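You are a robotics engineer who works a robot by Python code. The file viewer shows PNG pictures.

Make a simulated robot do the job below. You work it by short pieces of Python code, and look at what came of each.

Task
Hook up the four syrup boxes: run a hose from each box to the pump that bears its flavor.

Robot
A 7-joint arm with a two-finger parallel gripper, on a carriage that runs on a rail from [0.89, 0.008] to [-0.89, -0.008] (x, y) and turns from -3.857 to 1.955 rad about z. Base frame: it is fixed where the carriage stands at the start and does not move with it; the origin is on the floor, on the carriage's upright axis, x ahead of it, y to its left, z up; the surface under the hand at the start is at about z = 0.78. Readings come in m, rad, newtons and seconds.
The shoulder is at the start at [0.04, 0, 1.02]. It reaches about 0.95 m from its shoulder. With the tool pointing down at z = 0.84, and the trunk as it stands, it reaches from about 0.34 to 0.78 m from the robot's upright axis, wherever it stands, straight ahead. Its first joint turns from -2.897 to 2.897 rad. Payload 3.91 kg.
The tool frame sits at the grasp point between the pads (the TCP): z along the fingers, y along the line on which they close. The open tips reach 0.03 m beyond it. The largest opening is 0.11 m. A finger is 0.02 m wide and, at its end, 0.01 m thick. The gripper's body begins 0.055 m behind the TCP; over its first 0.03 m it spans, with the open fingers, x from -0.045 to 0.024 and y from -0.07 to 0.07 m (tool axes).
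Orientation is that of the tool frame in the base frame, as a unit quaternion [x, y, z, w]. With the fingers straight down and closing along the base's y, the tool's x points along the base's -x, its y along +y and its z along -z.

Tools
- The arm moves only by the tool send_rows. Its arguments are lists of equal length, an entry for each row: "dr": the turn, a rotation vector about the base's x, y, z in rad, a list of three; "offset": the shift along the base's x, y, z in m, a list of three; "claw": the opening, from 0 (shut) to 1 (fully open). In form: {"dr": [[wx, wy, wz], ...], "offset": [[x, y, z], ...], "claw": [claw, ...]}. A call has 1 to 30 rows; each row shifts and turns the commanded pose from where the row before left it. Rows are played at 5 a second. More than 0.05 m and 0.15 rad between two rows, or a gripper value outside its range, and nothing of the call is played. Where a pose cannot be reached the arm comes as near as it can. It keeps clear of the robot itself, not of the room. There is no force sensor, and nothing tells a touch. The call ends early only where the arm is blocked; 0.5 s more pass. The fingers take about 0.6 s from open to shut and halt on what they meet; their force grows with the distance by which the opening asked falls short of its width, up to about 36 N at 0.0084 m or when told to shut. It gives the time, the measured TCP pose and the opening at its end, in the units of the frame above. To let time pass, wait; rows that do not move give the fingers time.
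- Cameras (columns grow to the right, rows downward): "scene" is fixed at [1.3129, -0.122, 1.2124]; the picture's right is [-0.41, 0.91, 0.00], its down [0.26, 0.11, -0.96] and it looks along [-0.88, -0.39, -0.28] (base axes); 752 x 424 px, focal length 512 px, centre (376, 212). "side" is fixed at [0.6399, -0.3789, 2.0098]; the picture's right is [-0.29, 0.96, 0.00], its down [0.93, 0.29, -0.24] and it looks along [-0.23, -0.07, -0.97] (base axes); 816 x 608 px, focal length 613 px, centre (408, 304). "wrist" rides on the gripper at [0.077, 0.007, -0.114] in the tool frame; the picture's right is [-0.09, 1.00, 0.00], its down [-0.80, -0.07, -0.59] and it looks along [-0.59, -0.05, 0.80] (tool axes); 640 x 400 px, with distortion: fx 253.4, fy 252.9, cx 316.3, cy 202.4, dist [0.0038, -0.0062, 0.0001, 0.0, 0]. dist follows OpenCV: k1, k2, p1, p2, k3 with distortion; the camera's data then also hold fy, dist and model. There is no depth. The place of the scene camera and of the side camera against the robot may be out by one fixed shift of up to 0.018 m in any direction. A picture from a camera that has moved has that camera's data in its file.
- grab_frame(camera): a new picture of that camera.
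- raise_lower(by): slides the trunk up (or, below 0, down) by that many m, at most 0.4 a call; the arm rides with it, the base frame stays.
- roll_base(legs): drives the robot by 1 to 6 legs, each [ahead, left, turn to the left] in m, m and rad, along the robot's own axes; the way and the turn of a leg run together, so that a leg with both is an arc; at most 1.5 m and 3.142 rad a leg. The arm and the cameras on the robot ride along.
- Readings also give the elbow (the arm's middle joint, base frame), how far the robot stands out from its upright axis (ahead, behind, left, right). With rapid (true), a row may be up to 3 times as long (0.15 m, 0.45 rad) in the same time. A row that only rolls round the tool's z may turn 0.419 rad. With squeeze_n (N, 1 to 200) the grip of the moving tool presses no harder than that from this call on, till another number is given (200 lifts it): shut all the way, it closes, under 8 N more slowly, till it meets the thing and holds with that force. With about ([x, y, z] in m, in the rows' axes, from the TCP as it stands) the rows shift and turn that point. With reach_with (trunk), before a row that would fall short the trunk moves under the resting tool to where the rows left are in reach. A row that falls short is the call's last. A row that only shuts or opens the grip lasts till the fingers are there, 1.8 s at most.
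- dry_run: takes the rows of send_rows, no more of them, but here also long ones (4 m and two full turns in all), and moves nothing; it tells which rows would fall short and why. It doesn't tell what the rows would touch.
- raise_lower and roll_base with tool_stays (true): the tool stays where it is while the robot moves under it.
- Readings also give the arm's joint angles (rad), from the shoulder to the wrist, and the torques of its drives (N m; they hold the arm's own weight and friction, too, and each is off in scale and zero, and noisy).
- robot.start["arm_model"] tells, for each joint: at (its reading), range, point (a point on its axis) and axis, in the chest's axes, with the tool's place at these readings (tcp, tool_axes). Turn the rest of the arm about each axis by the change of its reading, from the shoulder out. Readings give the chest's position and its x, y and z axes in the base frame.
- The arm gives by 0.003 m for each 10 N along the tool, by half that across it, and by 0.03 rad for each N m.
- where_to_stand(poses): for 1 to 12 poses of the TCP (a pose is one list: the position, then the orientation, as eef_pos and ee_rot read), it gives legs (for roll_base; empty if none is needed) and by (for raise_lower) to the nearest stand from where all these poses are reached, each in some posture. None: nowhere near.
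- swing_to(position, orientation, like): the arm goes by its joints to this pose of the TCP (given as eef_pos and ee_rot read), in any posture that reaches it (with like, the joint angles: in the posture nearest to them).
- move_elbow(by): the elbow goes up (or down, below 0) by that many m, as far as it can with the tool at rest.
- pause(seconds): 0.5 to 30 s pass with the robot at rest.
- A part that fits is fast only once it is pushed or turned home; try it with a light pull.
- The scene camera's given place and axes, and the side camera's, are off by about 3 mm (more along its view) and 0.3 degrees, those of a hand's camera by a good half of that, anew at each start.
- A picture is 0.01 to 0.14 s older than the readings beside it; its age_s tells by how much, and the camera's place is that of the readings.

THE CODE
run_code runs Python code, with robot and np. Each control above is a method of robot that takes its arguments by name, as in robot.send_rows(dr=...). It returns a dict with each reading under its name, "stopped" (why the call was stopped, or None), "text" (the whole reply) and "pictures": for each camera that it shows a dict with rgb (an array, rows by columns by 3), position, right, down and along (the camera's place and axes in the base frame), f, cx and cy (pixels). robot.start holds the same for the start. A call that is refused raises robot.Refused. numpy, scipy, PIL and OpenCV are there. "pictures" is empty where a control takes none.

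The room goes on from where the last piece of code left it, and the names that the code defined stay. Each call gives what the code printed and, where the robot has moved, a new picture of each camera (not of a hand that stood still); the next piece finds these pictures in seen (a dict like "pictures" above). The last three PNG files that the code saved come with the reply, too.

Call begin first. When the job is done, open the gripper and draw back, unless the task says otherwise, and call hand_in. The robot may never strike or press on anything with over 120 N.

Request:
begin()

```text
The code runs in /workdir/runs/start0.
t: 0.0
eef_pos: [-0.02, -0.4209, 1.1578]
ee_rot: [0.0, 1.0, 0.0, 0.0]
finger_gap: 0.1103
joint angles: [1.494, 0.075, -0.232, 1.698, 0.017, 1.37, -1.728]
joint torques: [-0.96, -11.47, 0.19, -8.12, 0.01, 0.06, 0.08]
elbow: [0.0362, -0.065, 1.398]
trunk travel left (down, up): [-0.465, 0.125]
robot x, y, heading: [-0.0003, -0.0035, -0.001]
stands out: [1.101, 1.101, 0.22, 0.491]
chest position: [-0.0006, 0.0001, 1.0201]
chest axes: [[1.0, 0.0, 0.0], [0.0, 1.0, 0.0], [0.0, 0.0, 1.0]]
at 0 s; pictures: scene, wrist, side
```

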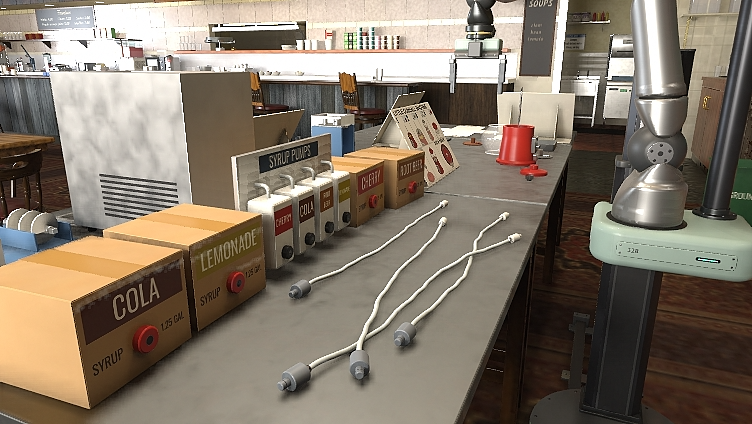

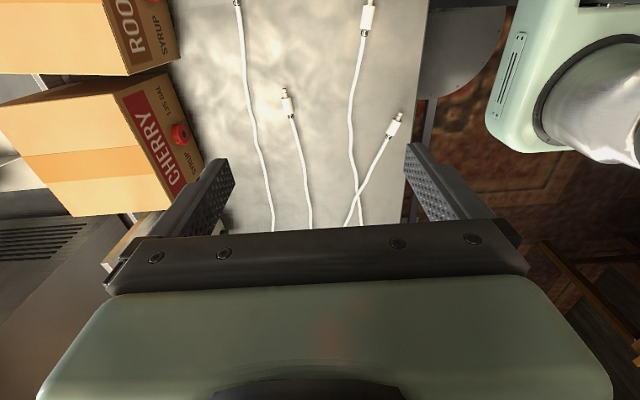

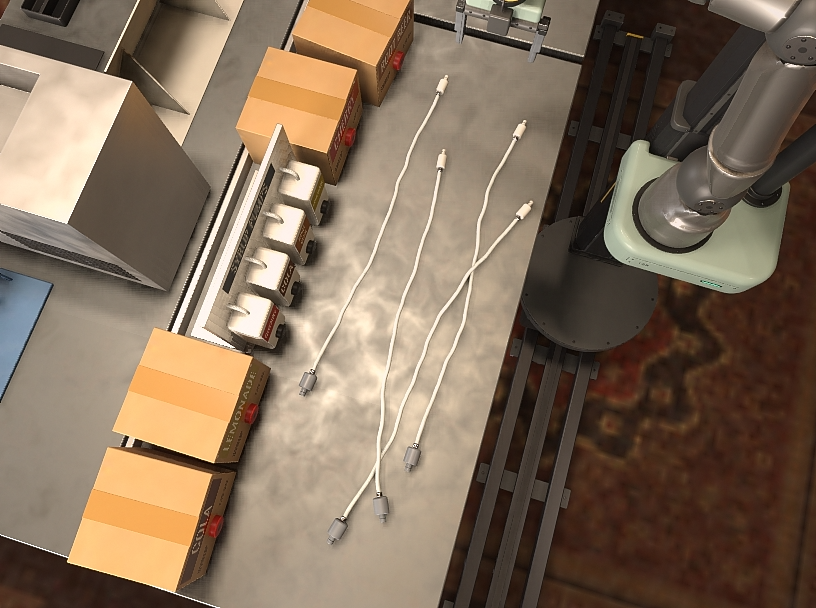

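```python
import numpy as np, cv2
from PIL import Image
s=robot.start
print({k:(v if k not in('pictures',) else None) for k,v in s.items()})
for c,p in s['pictures'].items():
    print(c,{k:v for k,v in p.items() if k!='rgb'})
def crop(img,box,scale,name):
    x0,y0,x1,y1=box
    im=Image.fromarray(np.asarray(img).astype(np.uint8)).crop(box).resize((int((x1-x0)*scale),int((y1-y0)*scale)),Image.LANCZOS)
    im.save(name)
crop(s['pictures']['scene']['rgb'],(180,120,540,424),3.5,'a.png')
crop(s['pictures']['side']['rgb'],(180,0,580,300),3.5,'b.png')
crop(s['pictures']['side']['rgb'],(140,290,540,590),3.5,'c.png')
```

```text
{'stopped': None, 'text': 't: 0.0\neef_pos: [-0.02, -0.4209, 1.1578]\nee_rot: [0.0, 1.0, 0.0, 0.0]\nfinger_gap: 0.1103\njoint angles: [1.494, 0.075, -0.232, 1.698, 0.017, 1.37, -1.728]\njoint torques: [-0.96, -11.47, 0.19, -8.12, 0.01, 0.06, 0.08]\nelbow: [0.0362, -0.065, 1.398]\ntrunk travel left (down, up): [-0.465, 0.125]\nrobot x, y, heading: [-0.0003, -0.0035, -0.001]\nstands out: [1.101, 1.101, 0.22, 0.491]\nchest position: [-0.0006, 0.0001, 1.0201]\nchest axes: [[1.0, 0.0, 0.0], [0.0, 1.0, 0.0], [0.0, 0.0, 1.0]]', 't': 0.0, 'eef_pos': [-0.02, -0.4209, 1.1578], 'ee_rot': [0.0, 1.0, 0.0, 0.0], 'finger_gap': 0.1103, 'joint angles': [1.494, 0.075, -0.232, 1.698, 0.017, 1.37, -1.728], 'joint torques': [-0.96, -11.47, 0.19, -8.12, 0.01, 0.06, 0.08], 'elbow': [0.0362, -0.065, 1.398], 'trunk travel left (down, up)': [-0.465, 0.125], 'robot x, y, heading': [-0.0003, -0.0035, -0.001], 'stands out': [1.101, 1.101, 0.22, 0.491], 'chest position': [-0.0006, 0.0001, 1.0201], 'chest axes': [[1.0, 0.0, 0.0], [0.0, 1.0, 0.0], [0.0, 0.0, 1.0]], 'pictures': None, 'arm_model': {'at': [1.49348, 0.07435, -0.23178, 1.69821, 0.01728, 1.37078, -1.7284], 'range': [[-2.86234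, 2.86234], [-1.46608, 2.05949], [-2.56563, 2.56563], [0.03491, 2.56563], [-2.86234, 2.86234], [-2.00713, 2.00713], [-3.00197, 3.00197]], 'point': [[0.04, 0.0, -0.16], [0.04, 0.0, 0.0], [0.0407, -0.0084, 0.1137], [0.0364, -0.0654, 0.3762], [0.0181, -0.1844, 0.3904], [-0.0195, -0.4214, 0.3418], [-0.0195, -0.4214, 0.2718]], 'axis': [[0.0, 0.0, -1.0], [0.997, 0.0772, 0.0], [0.0057, -0.074, 0.9972], [0.988, -0.1533, -0.017], [-0.1536, -0.968, -0.1984], [0.9876, -0.1567, 0.0], [-0.0001, -0.0002, -1.0]], 'slides': [False, False, False, False, False, False, False], 'tcp': [-0.0195, -0.4214, 0.1368], 'tool_axes': [[-1.0, -0.0003, 0.0001], [-0.0003, 1.0, -0.0002], [-0.0001, -0.0002, -1.0]]}}
scene {'position': array([ 1.3129, -0.122 ,  1.2124]), 'right': array([-0.4057,  0.914 ,  0.    ]), 'down': array([ 0.2589,  0.1149, -0.9591]), 'along': array([-0.8766, -0.3891, -0.2832]), 'f': 512.4, 'cx': 376.0, 'cy': 212.0, 'age_s': 0.089}
wrist {'position': array([-0.0962, -0.4155,  1.272 ]), 'right': array([ 0.0864,  0.9962, -0.0011]), 'down': array([ 0.8011, -0.0688,  0.5946]), 'along': array([ 0.5923, -0.0523, -0.804 ]), 'f': 253.4, 'cx': 316.3, 'cy': 202.4, 'fy': 252.9, 'dist': array([ 0.0038, -0.0062,  0.0001,  0.    ,  0.    ]), 'model': 'radial', 'age_s': 0.031}
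side {'position': array([ 0.6399, -0.3789,  2.0098]), 'right': array([-0.2941,  0.9558,  0.    ]), 'down': array([ 0.9288,  0.2858, -0.2358]), 'along': array([-0.2254, -0.0694, -0.9718]), 'f': 612.6, 'cx': 408.0, 'cy': 304.0, 'age_s': 0.075}
at 0 s; pictures: a.png, b.png, c.png
```

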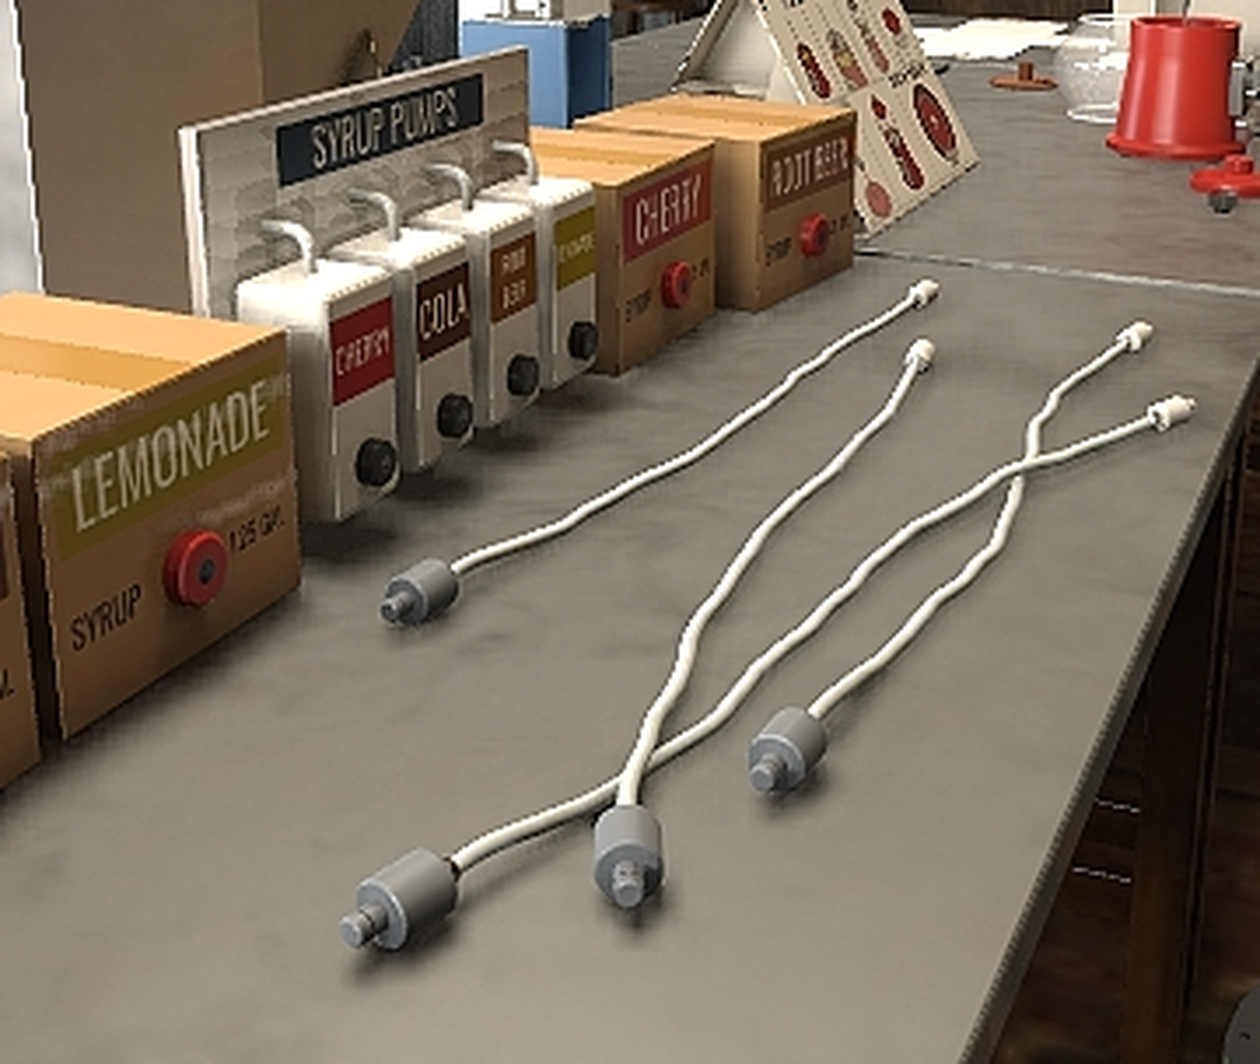

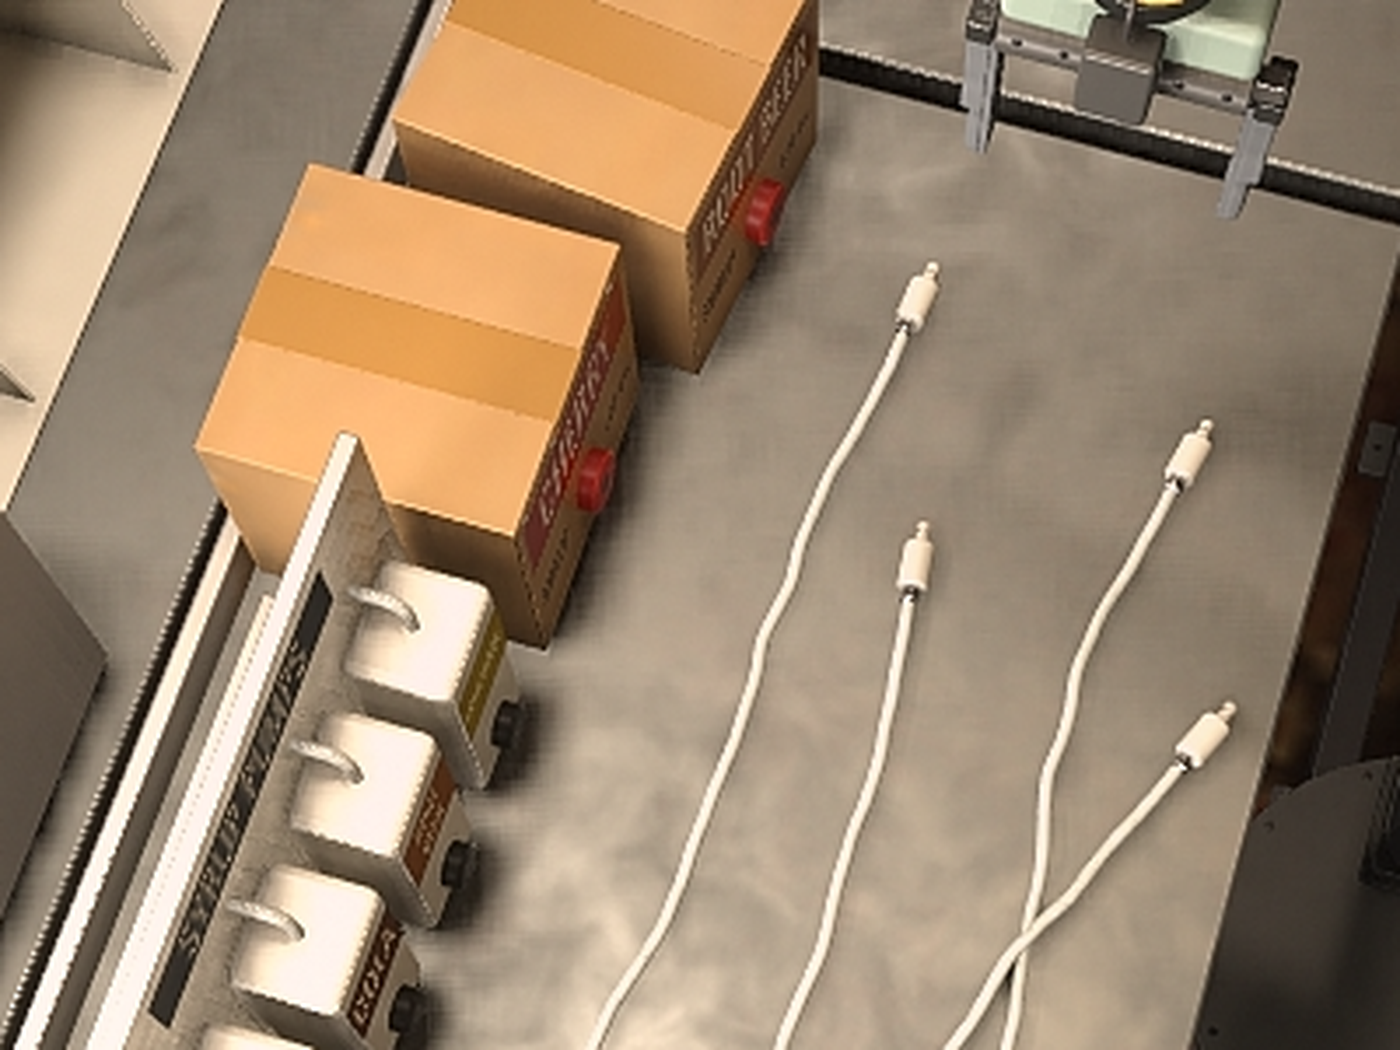

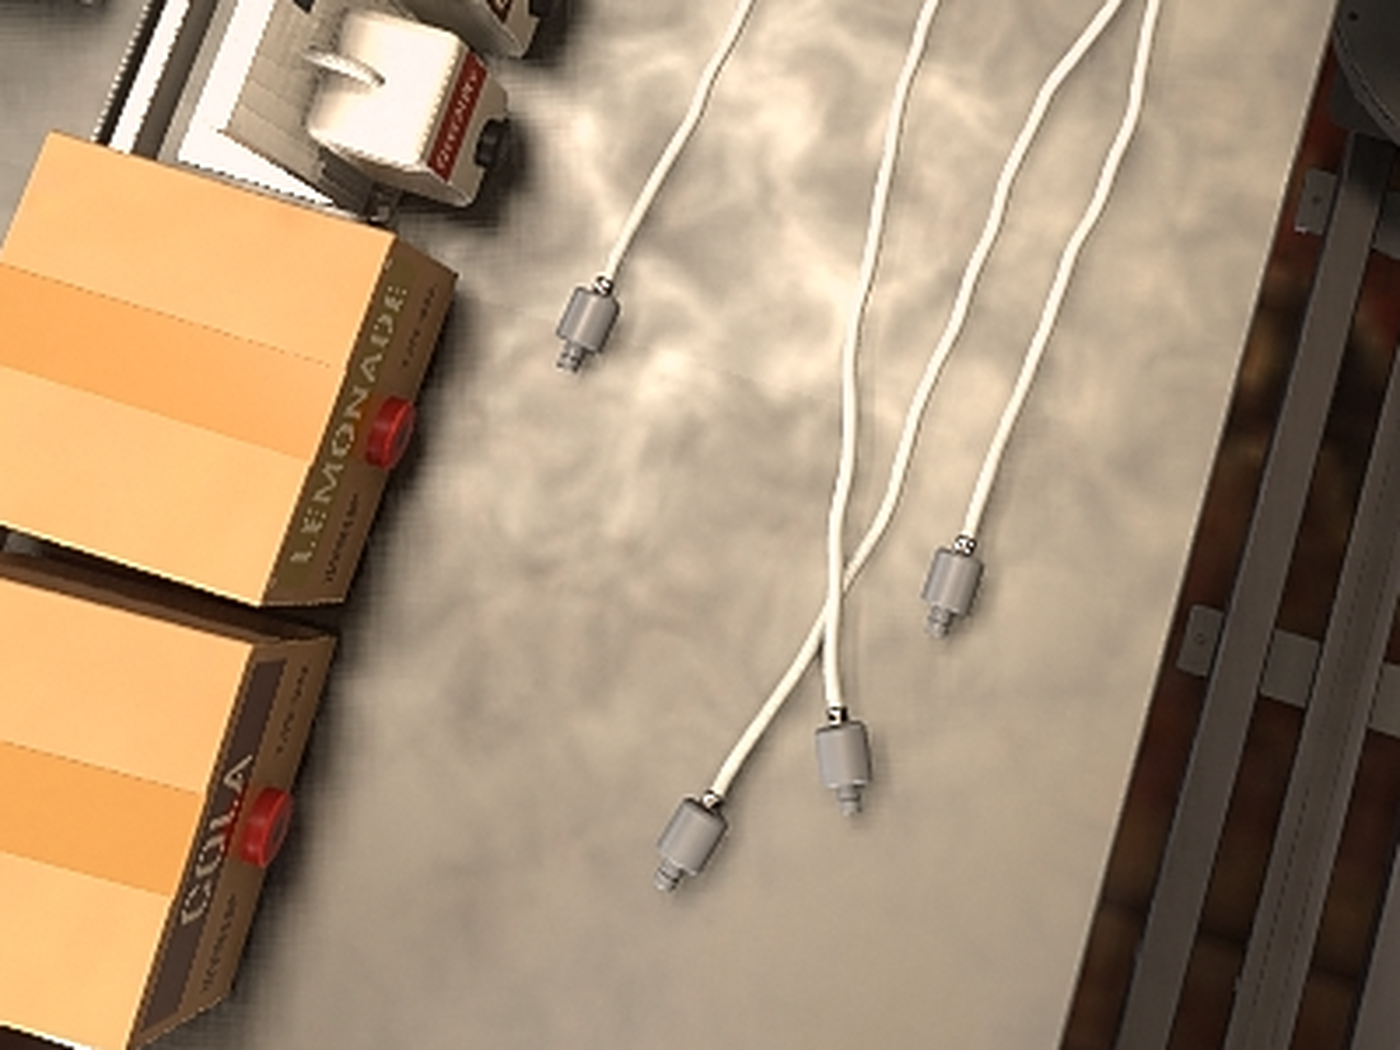

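```python
from scipy.spatial.transform import Rotation as R
np.set_printoptions(precision=4,suppress=True,linewidth=150)
def ray(p,uv):
    u,v=uv
    if 'dist' in p and p['dist'] is not None:
        K=np.array([[p['f'],0,p['cx']],[0,p['fy'],p['cy']],[0,0,1.]])
        x,y=cv2.undistortPoints(np.array([[[u,v]]],float),K,np.array(p['dist'],float))[0,0]
    else:
        x=(u-p['cx'])/p['f'];y=(v-p['cy'])/p['f']
    d=np.array(p['along'])+x*np.array(p['right'])+y*np.array(p['down'])
    return np.array(p['position'],float),d/np.linalg.norm(d)
def proj(p,X):
    X=np.atleast_2d(np.array(X,float))-np.array(p['position'])
    z=X@np.array(p['along']);x=X@np.array(p['right'])/z;y=X@np.array(p['down'])/z
    if 'dist' in p and p['dist'] is not None:
        k1,k2,p1,p2,k3=p['dist'];r2=x*x+y*y;k=1+k1*r2+k2*r2**2+k3*r2**3
        x,y=x*k+2*p1*x*y+p2*(r2+2*x*x),y*k+p1*(r2+2*y*y)+2*p2*x*y
    return np.squeeze(np.stack([p['cx']+p['f']*x,p['cy']+p.get('fy',p['f'])*y],1))
def tri(obs):
    A=np.zeros((3,3));b=np.zeros(3);rs=[]
    for p,uv in obs:
        o,d=ray(p,uv);M=np.eye(3)-np.outer(d,d);A+=M;b+=M@o;rs.append((o,M))
    X=np.linalg.solve(A,b)
    return X,[round(float(np.linalg.norm(M@(X-o))),4) for o,M in rs]
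def onz(p,uv,z):
    o,d=ray(p,uv);return o+d*(z-o[2])/d[2]
P0=s['pictures']
A=lambda u,v:(180+u/3.5,120+v/3.5)
B=lambda u,v:(180+u/3.5,v/3.5)
C=lambda u,v:(140+u/3.5,290+v/3.5)
pts={'box lem':(A(207,570),C(397,434)),'box cola':((149,339),C(275,829)),'box cherry':(A(684,286),B(603,483)),'box rb':(A(822,236),B(772,215)),
'p cherry':(A(380,462),C(497,147)),'p cola':(A(458,416),B(413,1012)),'p rb':(A(526,375),B(467,868)),'p lem':(A(586,341),B(515,728)),
'g1':(A(423,589),C(588,318)),'g2':(A(628,848),C(843,754)),'g3':(A(408,898),C(692,836)),'g4':(A(790,746),C(953,582)),
'w1':(A(924,293),B(918,298)),'w2':(A(920,354),B(916,563)),'w3':(A(1171,411),B(1203,738)),'w4':(A(1135,337),B(1189,457))}
for k,(a,b) in pts.items():
    print(k,*tri([(P0['scene'],a),(P0['side'],b)]))
hs={'h1':[B(906,325),B(835,470),B(800,550),B(763,640),B(745,720),B(700,830),B(660,940),B(610,1020),C(700,100),C(606,280)],
'h2':[B(910,595),B(885,740),B(850,850),B(820,960),C(900,110),C(853,340),C(848,450),C(833,560),C(836,712)],
'h3':[B(1183,765),B(1030,935),C(1050,90),C(1005,190),C(960,310),C(915,420),C(885,520),C(830,610),C(712,795)],
'h4':[B(1175,483),B(1105,600),B(1075,690),B(1046,790),B(1020,960),C(1135,110),C(1075,245),C(1020,400),C(966,542)]}
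for k,l in hs.items():
    X=np.array([onz(P0['side'],q,0.785) for q in l]);print(k,np.linalg.norm(np.diff(X,axis=0),axis=1).sum());print(X[:,:2].round(3).tolist())
print([onz(P0['side'],q,0.78) for q in [(585,62),(440,608),(415,18)]])
```

```text
box lem [ 0.657  -0.6767  0.8399] [0.0015, 0.0015]
box cola [ 0.8639 -0.6663  0.8426] [0.0007, 0.0007]
box cherry [ 0.0579 -0.6809  0.8365] [0.0001, 0.0001]
box rb [-0.1482 -0.6386  0.8356] [0.0002, 0.0002]
p cherry [ 0.494  -0.6799  0.8399] [0.0002, 0.0002]
p cola [ 0.4038 -0.6803  0.8389] [0.0009, 0.0009]
p rb [ 0.3143 -0.6801  0.839 ] [0.0019, 0.0019]
p lem [ 0.2239 -0.6817  0.8372] [0.0015, 0.0015]
g1 [ 0.5666 -0.6071  0.8041] [0.0, 0.0]
g2 [ 0.7465 -0.3991  0.8064] [0.0002, 0.0002]
g3 [ 0.8096 -0.4629  0.8049] [0.0005, 0.0005]
g4 [ 0.6438 -0.3688  0.8056] [0.0004, 0.0004]
w1 [-0.1449 -0.5415  0.795 ] [0.0011, 0.0011]
w2 [ 0.0338 -0.4908  0.7973] [0.0015, 0.0015]
w3 [ 0.0936 -0.2919  0.7982] [0.0007, 0.0007]
w4 [-0.087  -0.3486  0.7951] [0.0019, 0.0019]
h1 0.6778866899084708
[[-0.131, -0.544], [-0.019, -0.557], [0.04, -0.562], [0.105, -0.566], [0.158, -0.561], [0.234, -0.566], [0.307, -0.567], [0.363, -0.58], [0.426, -0.59], [0.542, -0.608]]
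h2 0.6887915451852937
[[0.049, -0.488], [0.146, -0.475], [0.22, -0.475], [0.291, -0.473], [0.397, -0.477], [0.533, -0.462], [0.592, -0.446], [0.652, -0.436], [0.729, -0.41]]
h3 0.7078666680175247
[[0.108, -0.298], [0.239, -0.357], [0.36, -0.396], [0.425, -0.405], [0.499, -0.409], [0.565, -0.415], [0.623, -0.415], [0.678, -0.43], [0.79, -0.461]]
h4 0.7000073862530052
[[-0.073, -0.35], [0.017, -0.371], [0.08, -0.373], [0.148, -0.373], [0.256, -0.359], [0.357, -0.346], [0.444, -0.357], [0.537, -0.362], [0.621, -0.368]]
[array([-0.3081, -0.2475,  0.78  ]), array([ 0.8886, -0.2407,  0.78  ]), array([-0.3054, -0.6528,  0.78  ])]
at 0 s; pictures: none, as the robot has not moved
```

```python
S={'r':robot.start,'claw':1.0}
def upd(r):
    S['r']=r
    if r.get('stopped'): print('STOPPED',r['stopped'])
    return r
def pose():
    r=S['r'];return np.array(r['eef_pos']),R.from_quat(r['ee_rot'])
def ori(yaw,tilt,roll=0):
    # yaw: heading (deg) to which the fingers lean (plug tip direction); tilt from vertical
    y=np.radians(yaw);t=np.radians(tilt)
    f=np.array([np.cos(y),np.sin(y),0]);up=np.array([0,0,1.])
    z=f*np.sin(t)-up*np.cos(t);x=-f*np.cos(t)-up*np.sin(t)
    Rm=R.from_matrix(np.stack([x,np.cross(z,x),z],1))
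    return R.from_rotvec(f*np.radians(roll))*Rm
def rows_to(p0,R0,p1,R1,step=0.035,astep=0.11):
    d=np.array(p1)-p0;w=(R1*R0.inv()).as_rotvec()
    n=int(max(1,np.ceil(np.linalg.norm(d)/step),np.ceil(np.linalg.norm(w)/astep)))
    return [(w/n).tolist()]*n,[(d/n).tolist()]*n
def path(wps,claw=None,step=0.035,astep=0.11,dry=False,**kw):
    if claw is None: claw=S['claw']
    p,Q=pose();dr=[];off=[]
    for p1,R1 in wps:
        if R1 is None:R1=Q
        a,b=rows_to(p,Q,p1,R1,step,astep);dr+=a;off+=b;p=np.array(p1,float);Q=R1
    if dry:
        p,Q=pose();dr=[];off=[]
        for p1,R1 in wps:
            if R1 is None:R1=Q
            dr.append((R1*Q.inv()).as_rotvec().tolist());off.append((np.array(p1)-p).tolist());p=np.array(p1,float);Q=R1
        return robot.dry_run(dr=dr,offset=off,claw=[claw]*len(dr))['text']
    S['claw']=claw
    for i in range(0,len(dr),30):
        r=upd(robot.send_rows(dr=dr[i:i+30],offset=off[i:i+30],claw=[claw]*len(dr[i:i+30]),**kw))
        if r.get('stopped'):break
    pp,QQ=pose()
    print('at',pp,'err',(pp-p).round(4),'ang',np.degrees((QQ*Q.inv()).as_rotvec()).round(2),'gap',r['finger_gap'],'q',r['joint angles'])
    return r
def go(p,Q=None,**kw): return path([(p,Q)],**kw)
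print(go([-0.05,-0.48,1.0],ori(-90,35),dry=True))
r=go([-0.05,-0.48,1.0],ori(-90,35))
print(r['text']); print(r['pictures'].keys())
```

```text
every row is in reach
at [-0.0502 -0.4786  0.9986] err [-0.0002  0.0014 -0.0014] ang [0.1  0.02 0.08] gap 0.1103 q [1.529, 0.141, -0.305, 2.21, 0.752, 0.271, -0.929]
t: 3.6
eef_pos: [-0.0502, -0.4786, 0.9986]
ee_rot: [0.674, 0.675, -0.212, 0.212]
finger_gap: 0.1103
joint angles: [1.529, 0.141, -0.305, 2.21, 0.752, 0.271, -0.929]
joint torques: [-0.7, -12.45, 0.29, -7.13, 0.2, -0.42, 0.04]
elbow: [0.0304, -0.0904, 1.3916]
joints allow a turn about the tool's z of: [4.363, -3.316]
trunk travel left (down, up): [-0.465, 0.125]
robot x, y, heading: [-0.0003, -0.0035, -0.001]
stands out: [1.101, 1.101, 0.22, 0.504]
chest position: [-0.0006, -0.0, 1.0201]
chest axes: [[1.0, 0.0, 0.0], [0.0, 1.0, 0.0001], [0.0, -0.0001, 1.0]]
dict_keys([])
at 4 s; pictures: scene, wrist, side
```

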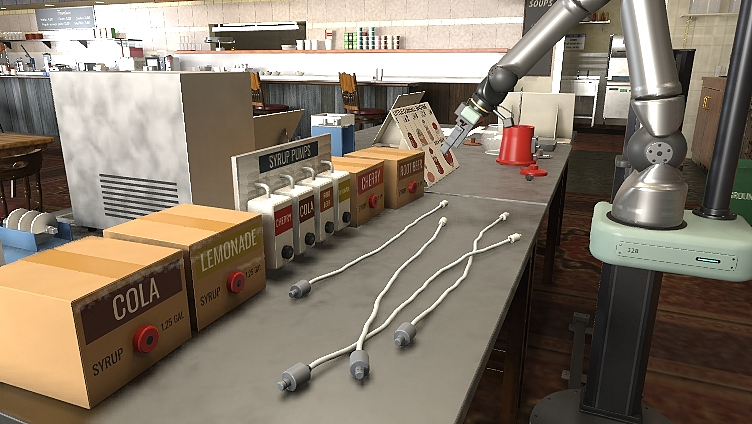

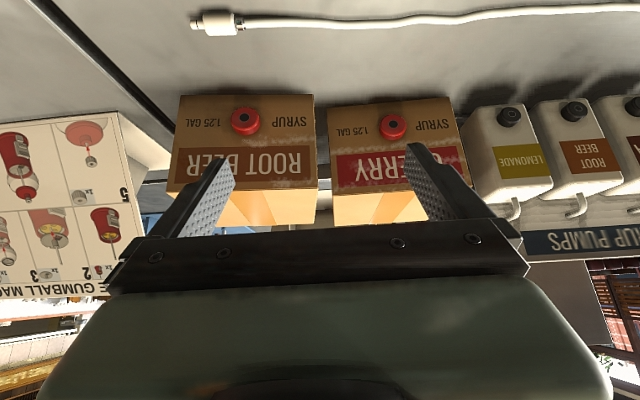

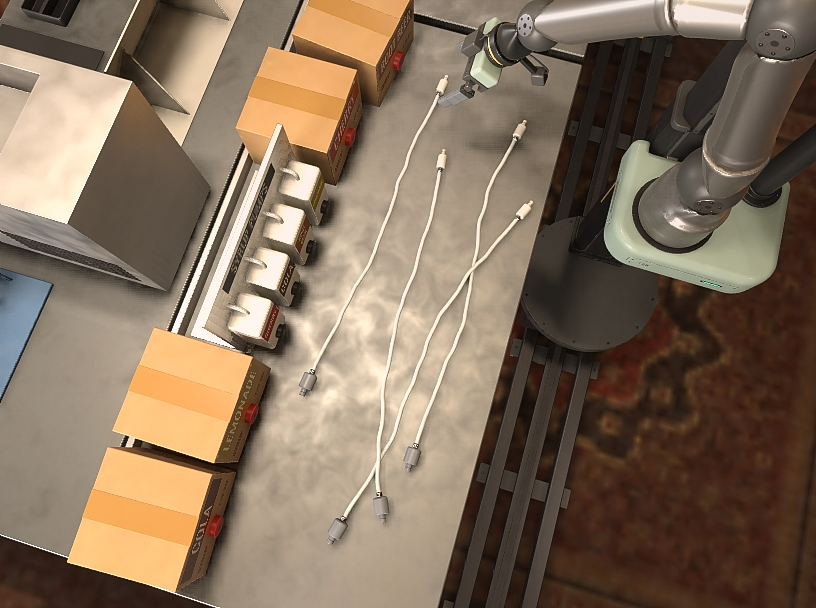

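```python
r=upd(robot.raise_lower(by=-0.12,tool_stays=True));print(r['text'])
V={}
def snap(name,cam='wrist'):
    r=robot.grab_frame(camera=cam);p=r['pictures'][cam];
    if 'eef_pos' in r:S['r']=r
    p=dict(p);p['tcp'],p['Q']=pose();p['gap']=S['r']['finger_gap'];V[name]=p;return p
def tile(items,name,cols=2):
    # items: (img,box,scale)
    ims=[]
    for img,box,sc in items:
        x0,y0,x1,y1=[int(round(v)) for v in box]
        ims.append(Image.fromarray(np.asarray(img).astype(np.uint8)).crop((x0,y0,x1,y1)).resize((int((x1-x0)*sc),int((y1-y0)*sc)),Image.BICUBIC))
    w=max(i.width for i in ims);h=max(i.height for i in ims);rows=(len(ims)+cols-1)//cols
    o=Image.new('RGB',(w*min(cols,len(ims)),h*rows))
    for k,i in enumerate(ims):o.paste(i,((k%cols)*w,(k//cols)*h))
    o.save(name)
go([-0.135,-0.575,0.875],ori(-90,30));snap('rb1')
go([-0.05,-0.575,0.875],ori(-90,30));snap('rb2')
go([0.06,-0.61,0.875],ori(-90,30));snap('ch1')
for k,n in zip(['rb1','rb2','ch1'],'abc'):crop(V[k]['rgb'],(0,0,640,260),2.2,n+'.png')
```

```text
t: 6.0
eef_pos: [-0.0501, -0.4804, 0.9987]
ee_rot: [0.674, 0.675, -0.212, 0.212]
finger_gap: 0.1103
joint angles: [1.414, -0.026, -0.394, 2.016, 0.236, 0.565, -0.403]
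joint torques: [-0.5, -9.48, 0.09, -8.04, 0.21, -0.62, 0.06]
elbow: [0.0308, -0.0239, 1.2819]
trunk travel left (down, up): [-0.345, 0.245]
robot x, y, heading: [-0.0003, -0.0035, -0.001]
stands out: [1.101, 1.101, 0.22, 0.505]
chest position: [-0.0006, 0.0001, 0.8992]
chest axes: [[1.0, 0.0, 0.0], [0.0, 1.0, 0.0], [0.0, 0.0, 1.0]]
at [-0.1339 -0.5736  0.874 ] err [ 0.0011  0.0014 -0.001 ] ang [-0.16  0.   -0.  ] gap 0.1103 q [1.676, 0.433, -0.314, 1.784, 0.644, 0.527, -0.853]
at [-0.0498 -0.5758  0.8766] err [ 0.0002 -0.0008  0.0016] ang [-0.25  0.06 -0.1 ] gap 0.1103 q [1.457, 0.389, -0.37, 1.854, 0.552, 0.456, -0.634]
at [ 0.0585 -0.6106  0.8748] err [-0.0015 -0.0006 -0.0002] ang [ 0.24  0.04 -0.18] gap 0.1103 q [1.166, 0.471, -0.475, 1.756, 0.429, 0.469, -0.304]
at 10 s; pictures: scene, wrist, side, a.png, b.png, c.png
```

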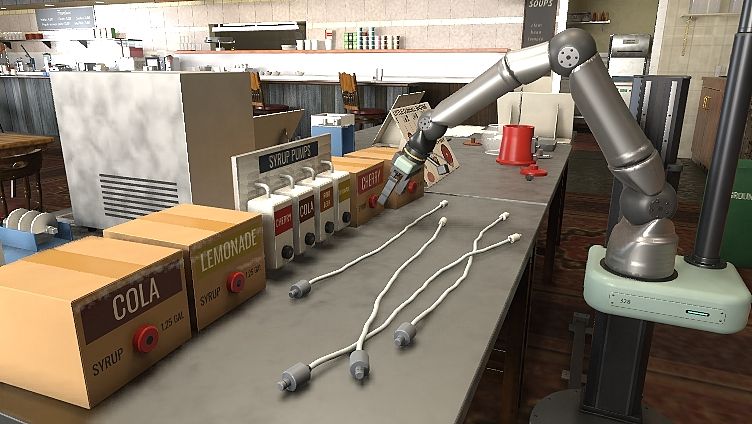

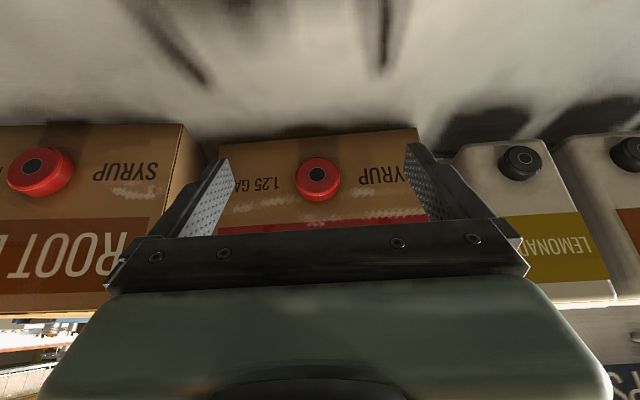

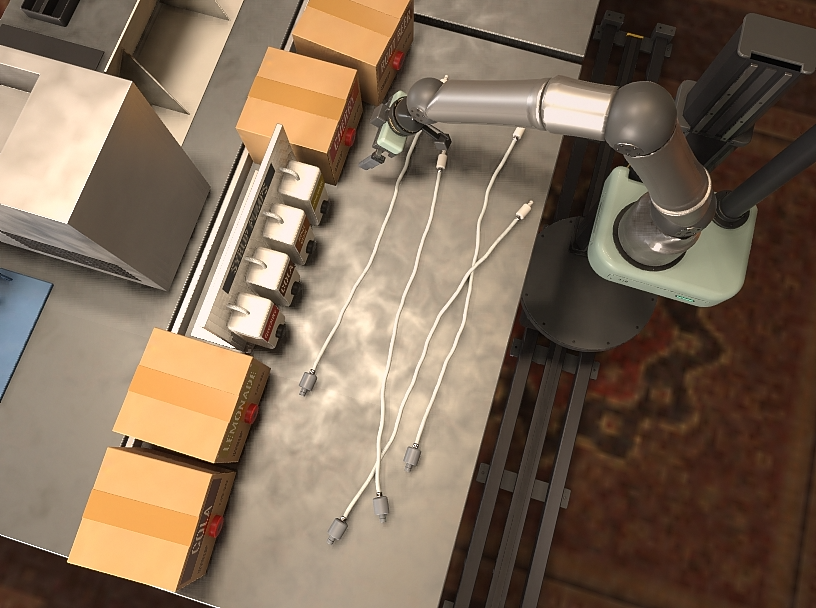

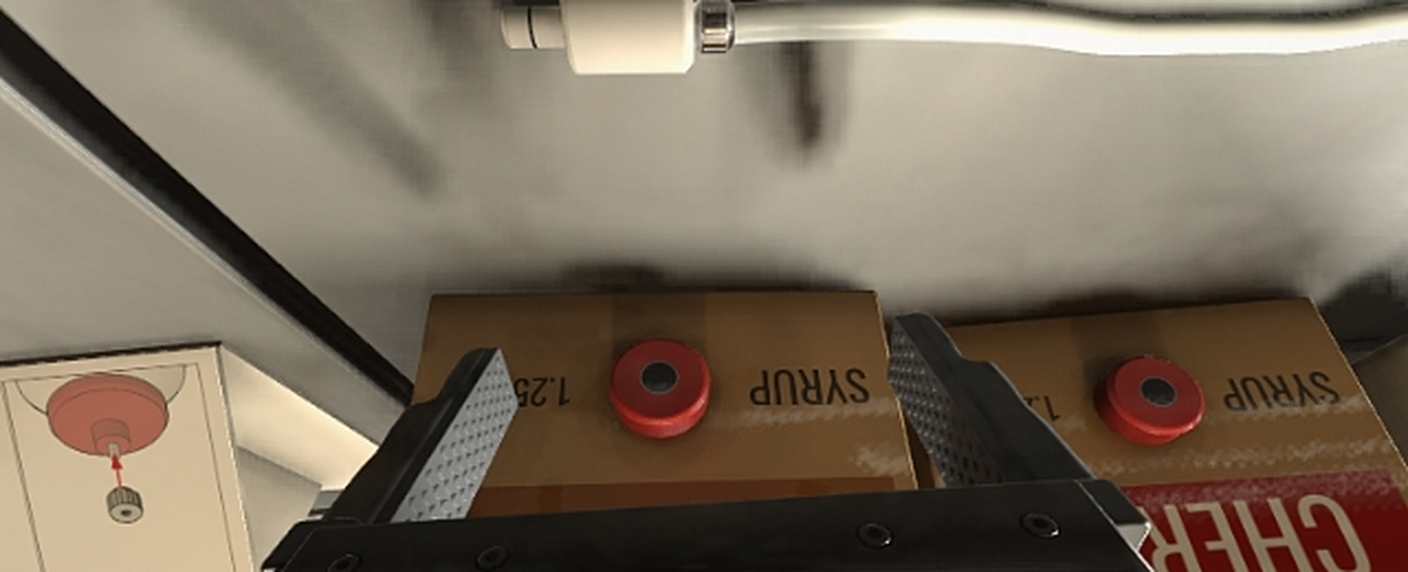

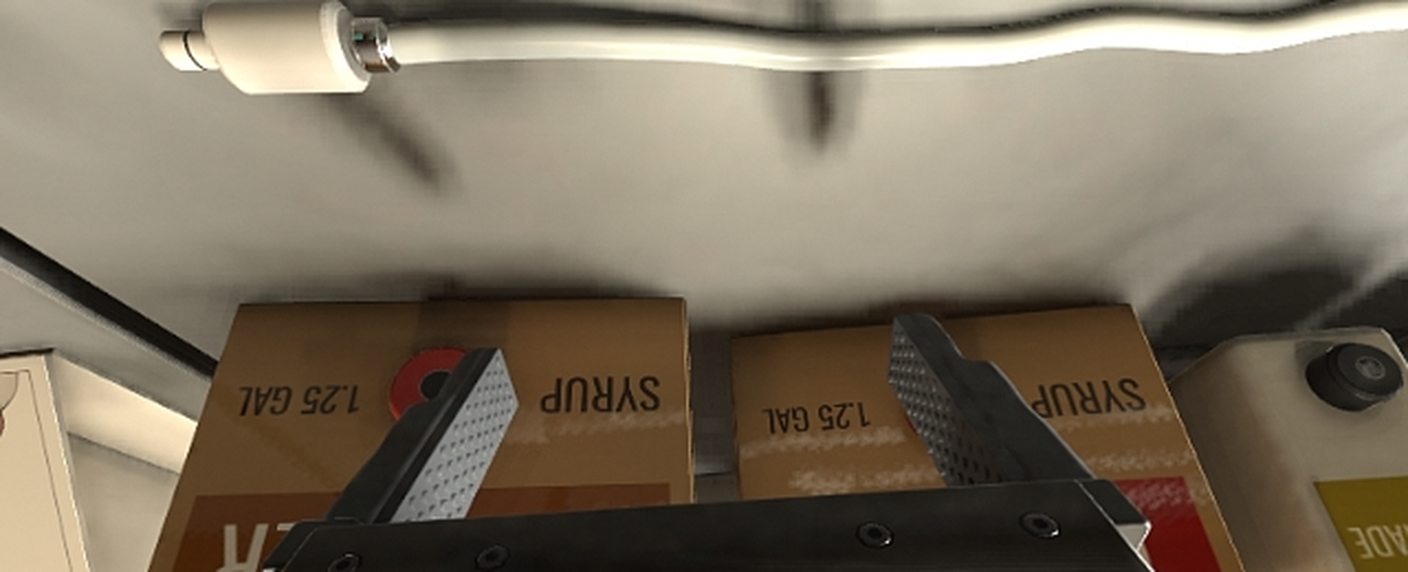

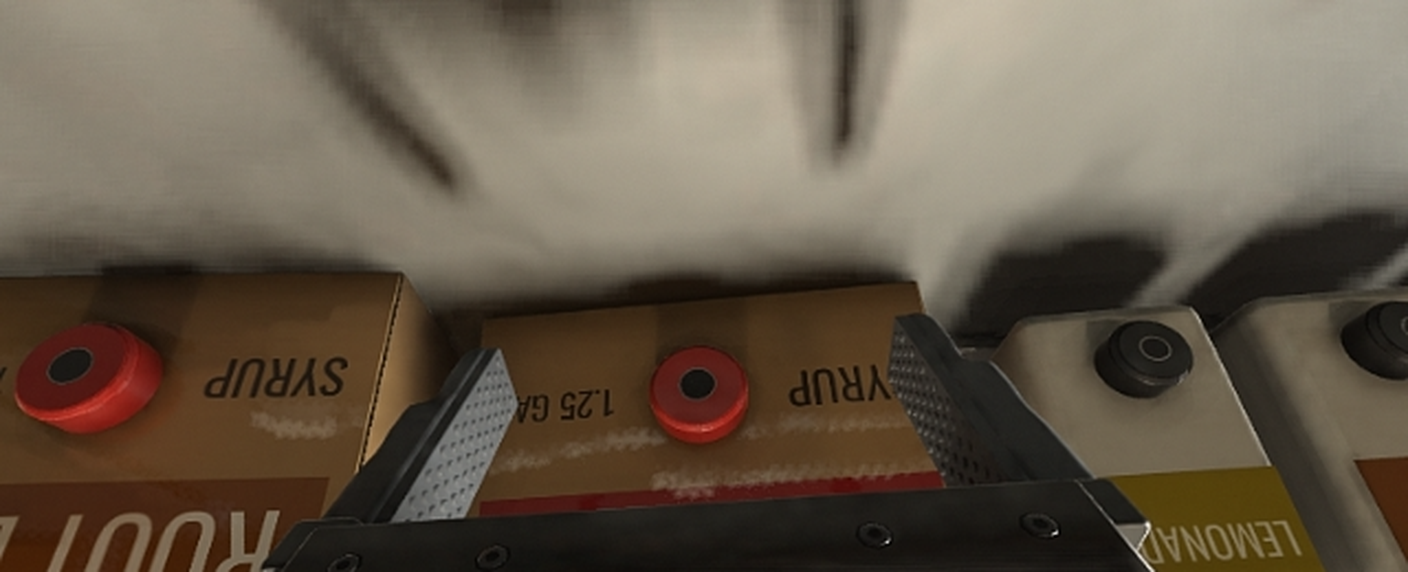

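```python
def base_to(x,stay=False):
    d=x-S['r']['robot x, y, heading'][0]
    r=upd(robot.roll_base(legs=[[d,0,0]],tool_stays=stay) if stay else robot.roll_base(legs=[[d,0,0]]))
    print('base',r['robot x, y, heading'],r['chest position'],'tcp',r['eef_pos'],r['joint angles']);return r
go([0.06,-0.55,0.93],ori(-90,30));snap('ch2')
go([0.14,-0.55,0.93],ori(-90,30));snap('ch3')
go([0.224,-0.61,0.875],ori(-90,30));snap('pl1')
base_to(0.09);snap('pr1')
base_to(0.18);snap('pc1')
base_to(0.27);snap('ph1')
go([0.36,-0.55,0.93],ori(-90,30));snap('pp1')
tile([(V[k]['rgb'],(0,60,640,260),1.5) for k in ['ch2','ch3','pl1','pr1','pc1','ph1','pp1']],'a.png')
```

```text
at [ 0.0605 -0.5495  0.9294] err [ 0.0005  0.0005 -0.0006] ang [0.16 0.13 0.47] gap 0.1103 q [1.021, 0.262, -0.586, 1.895, 0.279, 0.517, -0.199]
at [ 0.1404 -0.5501  0.9308] err [ 0.0004 -0.0001  0.0008] ang [ 0.    0.11 -0.2 ] gap 0.1103 q [0.813, 0.298, -0.641, 1.857, 0.161, 0.529, 0.072]
at [ 0.2228 -0.6101  0.8756] err [-0.0012 -0.0001  0.0006] ang [ 0.1  -0.45 -0.13] gap 0.1103 q [0.824, 0.56, -0.56, 1.641, 0.258, 0.518, 0.145]
base [0.0892, 0.0016, 0.005] [0.0888, 0.0005, 0.8997] tcp [0.3102, -0.6083, 0.8748] [0.824, 0.557, -0.559, 1.646, 0.258, 0.513, 0.143]
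base [0.1767, 0.0025, -0.002] [0.1782, 0.0016, 0.9013] tcp [0.3995, -0.6068, 0.8742] [0.824, 0.557, -0.559, 1.646, 0.258, 0.513, 0.143]
base [0.2711, -0.0013, -0.001] [0.2723, 0.0033, 0.9007] tcp [0.4944, -0.6055, 0.8757] [0.824, 0.557, -0.559, 1.646, 0.258, 0.513, 0.143]
at [ 0.361  -0.5484  0.9303] err [0.001  0.0016 0.0003] ang [ 0.08  0.08 -0.02] gap 0.1103 q [0.967, 0.269, -0.583, 1.883, 0.222, 0.517, -0.087]
at 19 s; pictures: scene, wrist, side, a.png
```

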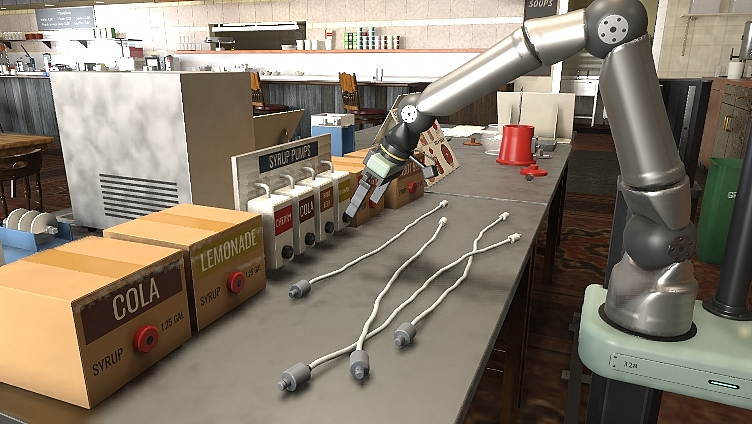

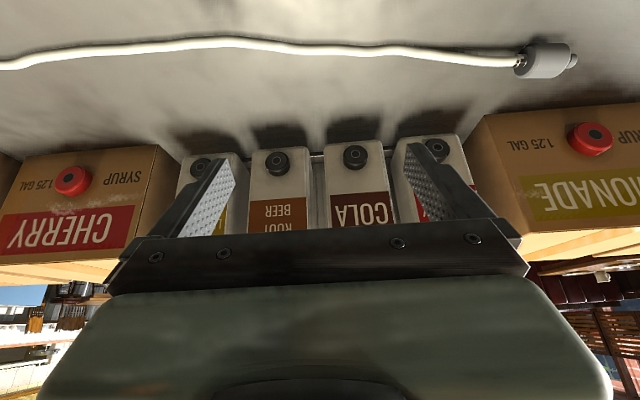

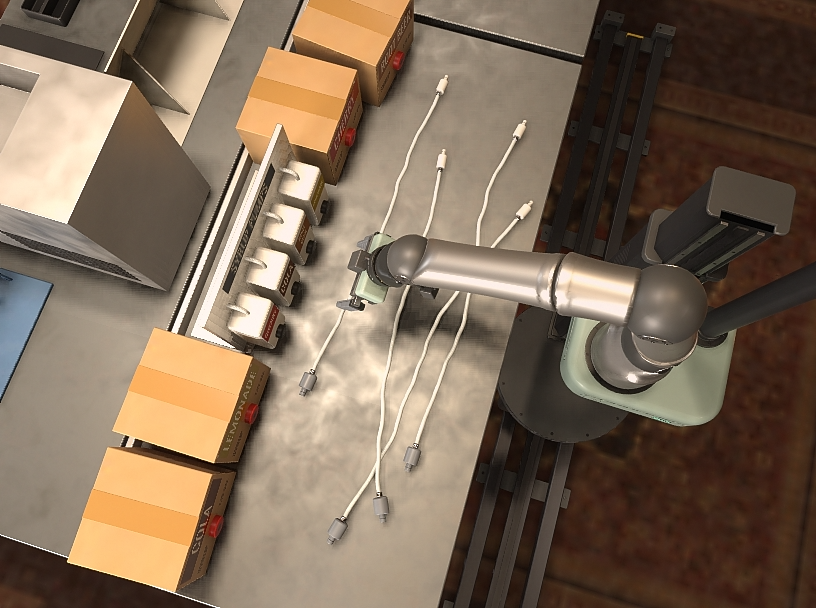

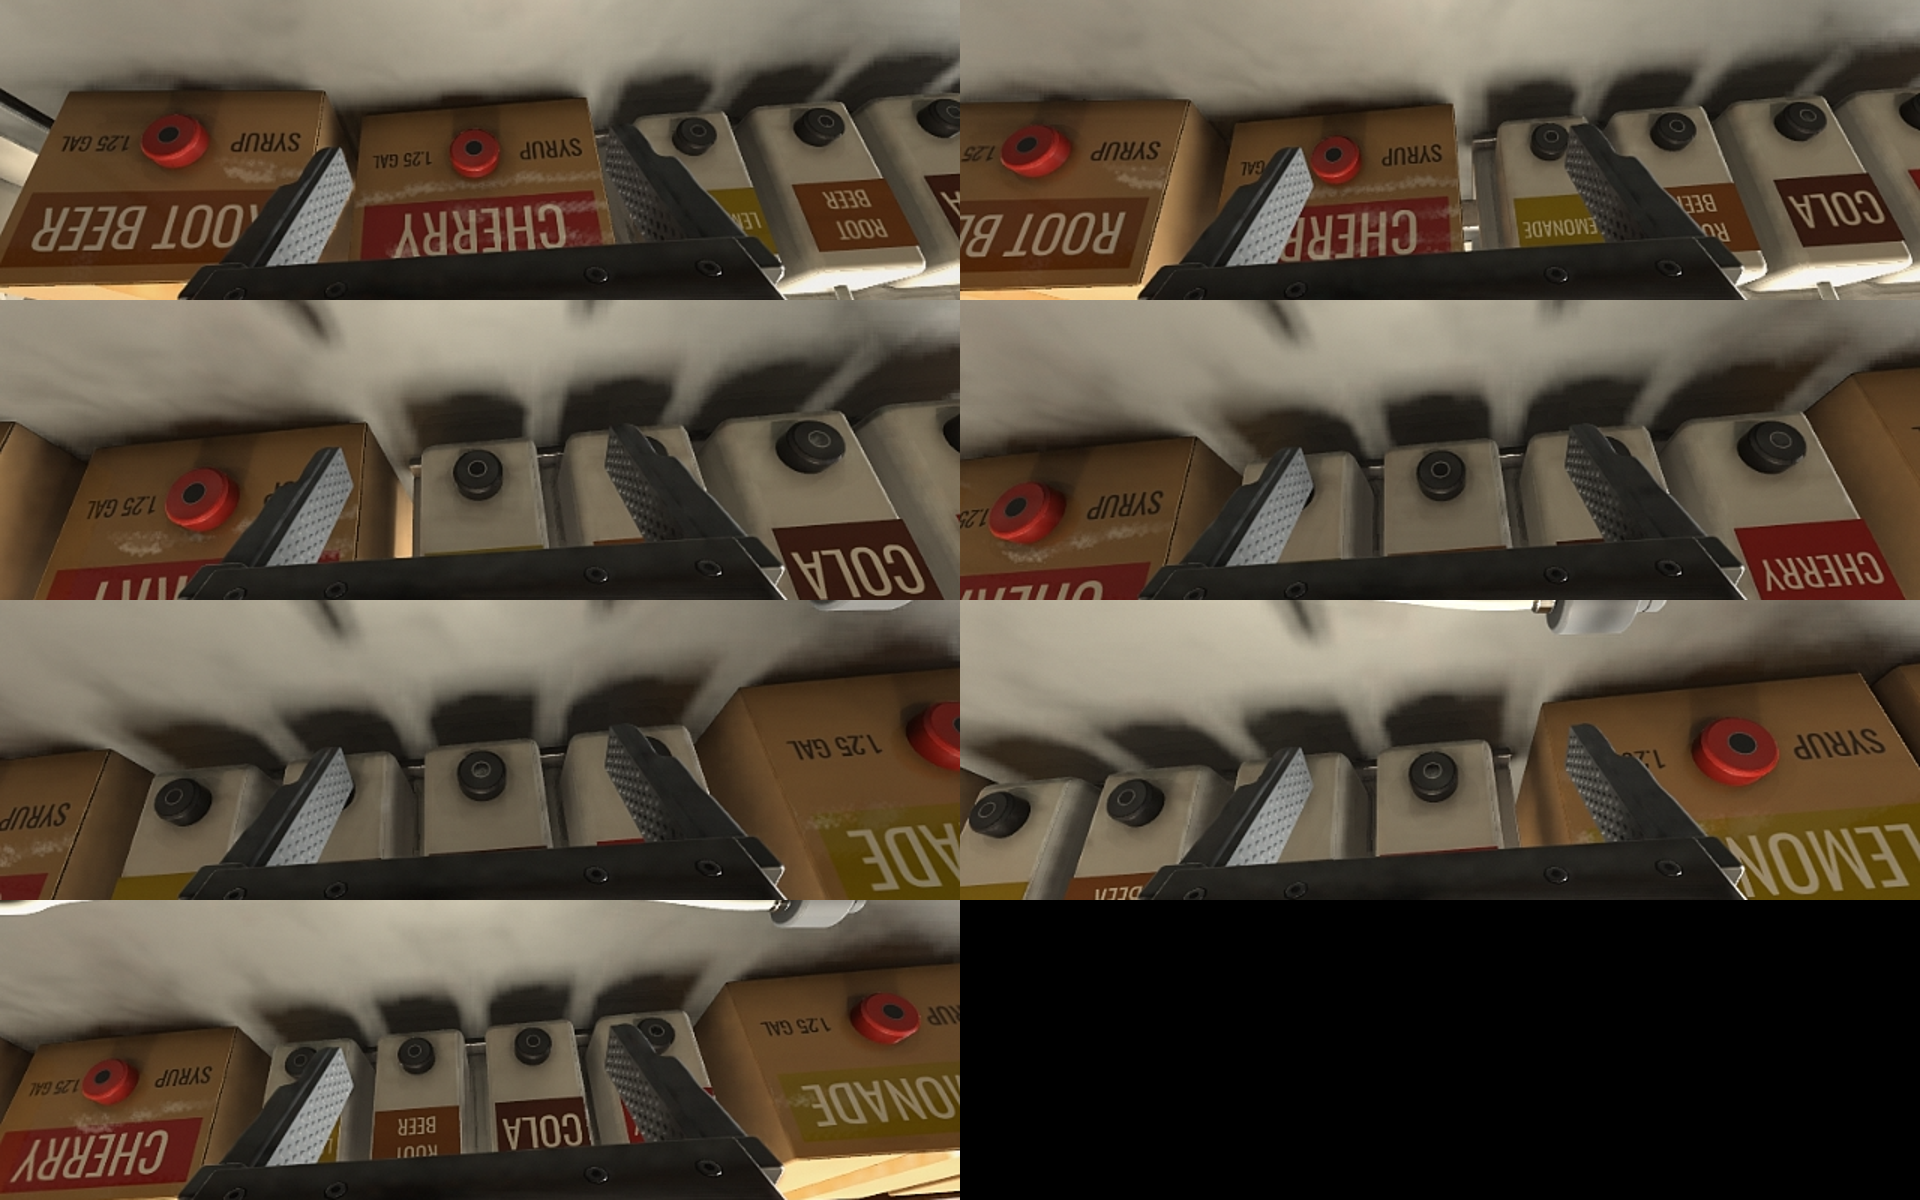

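```python
base_to(0.45);snap('bl0')
go([0.657,-0.61,0.875],ori(-90,30));snap('bl1')
go([0.657,-0.54,0.94],ori(-90,30));snap('bl2')
base_to(0.56);snap('bl3')
base_to(0.66);snap('bc2')
go([0.864,-0.60,0.875],ori(-90,30));snap('bc1')
go([0.76,-0.50,0.93],ori(-90,15));snap('bc3')
go([0.70,-0.42,0.93],ori(-90,15));snap('gp')
tile([(V[k]['rgb'],(0,0,640,260),1.5) for k in ['bl0','bl1','bl2','bl3','bc2','bc1','bc3','gp']],'a.png')
```

```text
base [0.449, 0.0065, -0.004] [0.4483, 0.0046, 0.8995] tcp [0.5352, -0.5482, 0.9288] [0.965, 0.272, -0.585, 1.881, 0.22, 0.518, -0.084]
at [ 0.6614 -0.6113  0.8756] err [ 0.0044 -0.0013  0.0006] ang [ 0.    0.11 -0.2 ] gap 0.1103 q [0.848, 0.562, -0.553, 1.634, 0.258, 0.52, 0.124]
at [ 0.6541 -0.5399  0.9395] err [-0.0029  0.0001 -0.0005] ang [ 0.   -0.07  0.36] gap 0.1103 q [0.646, 0.328, -0.689, 1.806, 0.103, 0.574, 0.234]
base [0.5699, 0.0058, -0.005] [0.5615, 0.0054, 0.9018] tcp [0.7662, -0.5371, 0.9405] [0.644, 0.325, -0.691, 1.808, 0.099, 0.574, 0.236]
base [0.6516, 0.0023, -0.003] [0.6504, 0.0059, 0.9005] tcp [0.8547, -0.5385, 0.9402] [0.644, 0.325, -0.691, 1.808, 0.099, 0.574, 0.236]
at [ 0.8648 -0.5963  0.8766] err [0.0008 0.0037 0.0016] ang [ 0.1   0.02 -0.26] gap 0.1103 q [0.813, 0.539, -0.571, 1.676, 0.25, 0.504, 0.141]
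at [ 0.7592 -0.502   0.93  ] err [-0.0008 -0.002   0.    ] ang [-0.11 -0.28  0.36] gap 0.1103 q [0.908, 0.269, -0.609, 1.826, 0.183, 0.834, -0.023]
at [ 0.7021 -0.4206  0.9294] err [ 0.0021 -0.0006 -0.0006] ang [ 0.13 -0.1  -0.15] gap 0.1103 q [0.878, 0.024, -0.67, 2.089, 0.016, 0.775, 0.016]
at 30 s; pictures: scene, wrist, side, a.png
```

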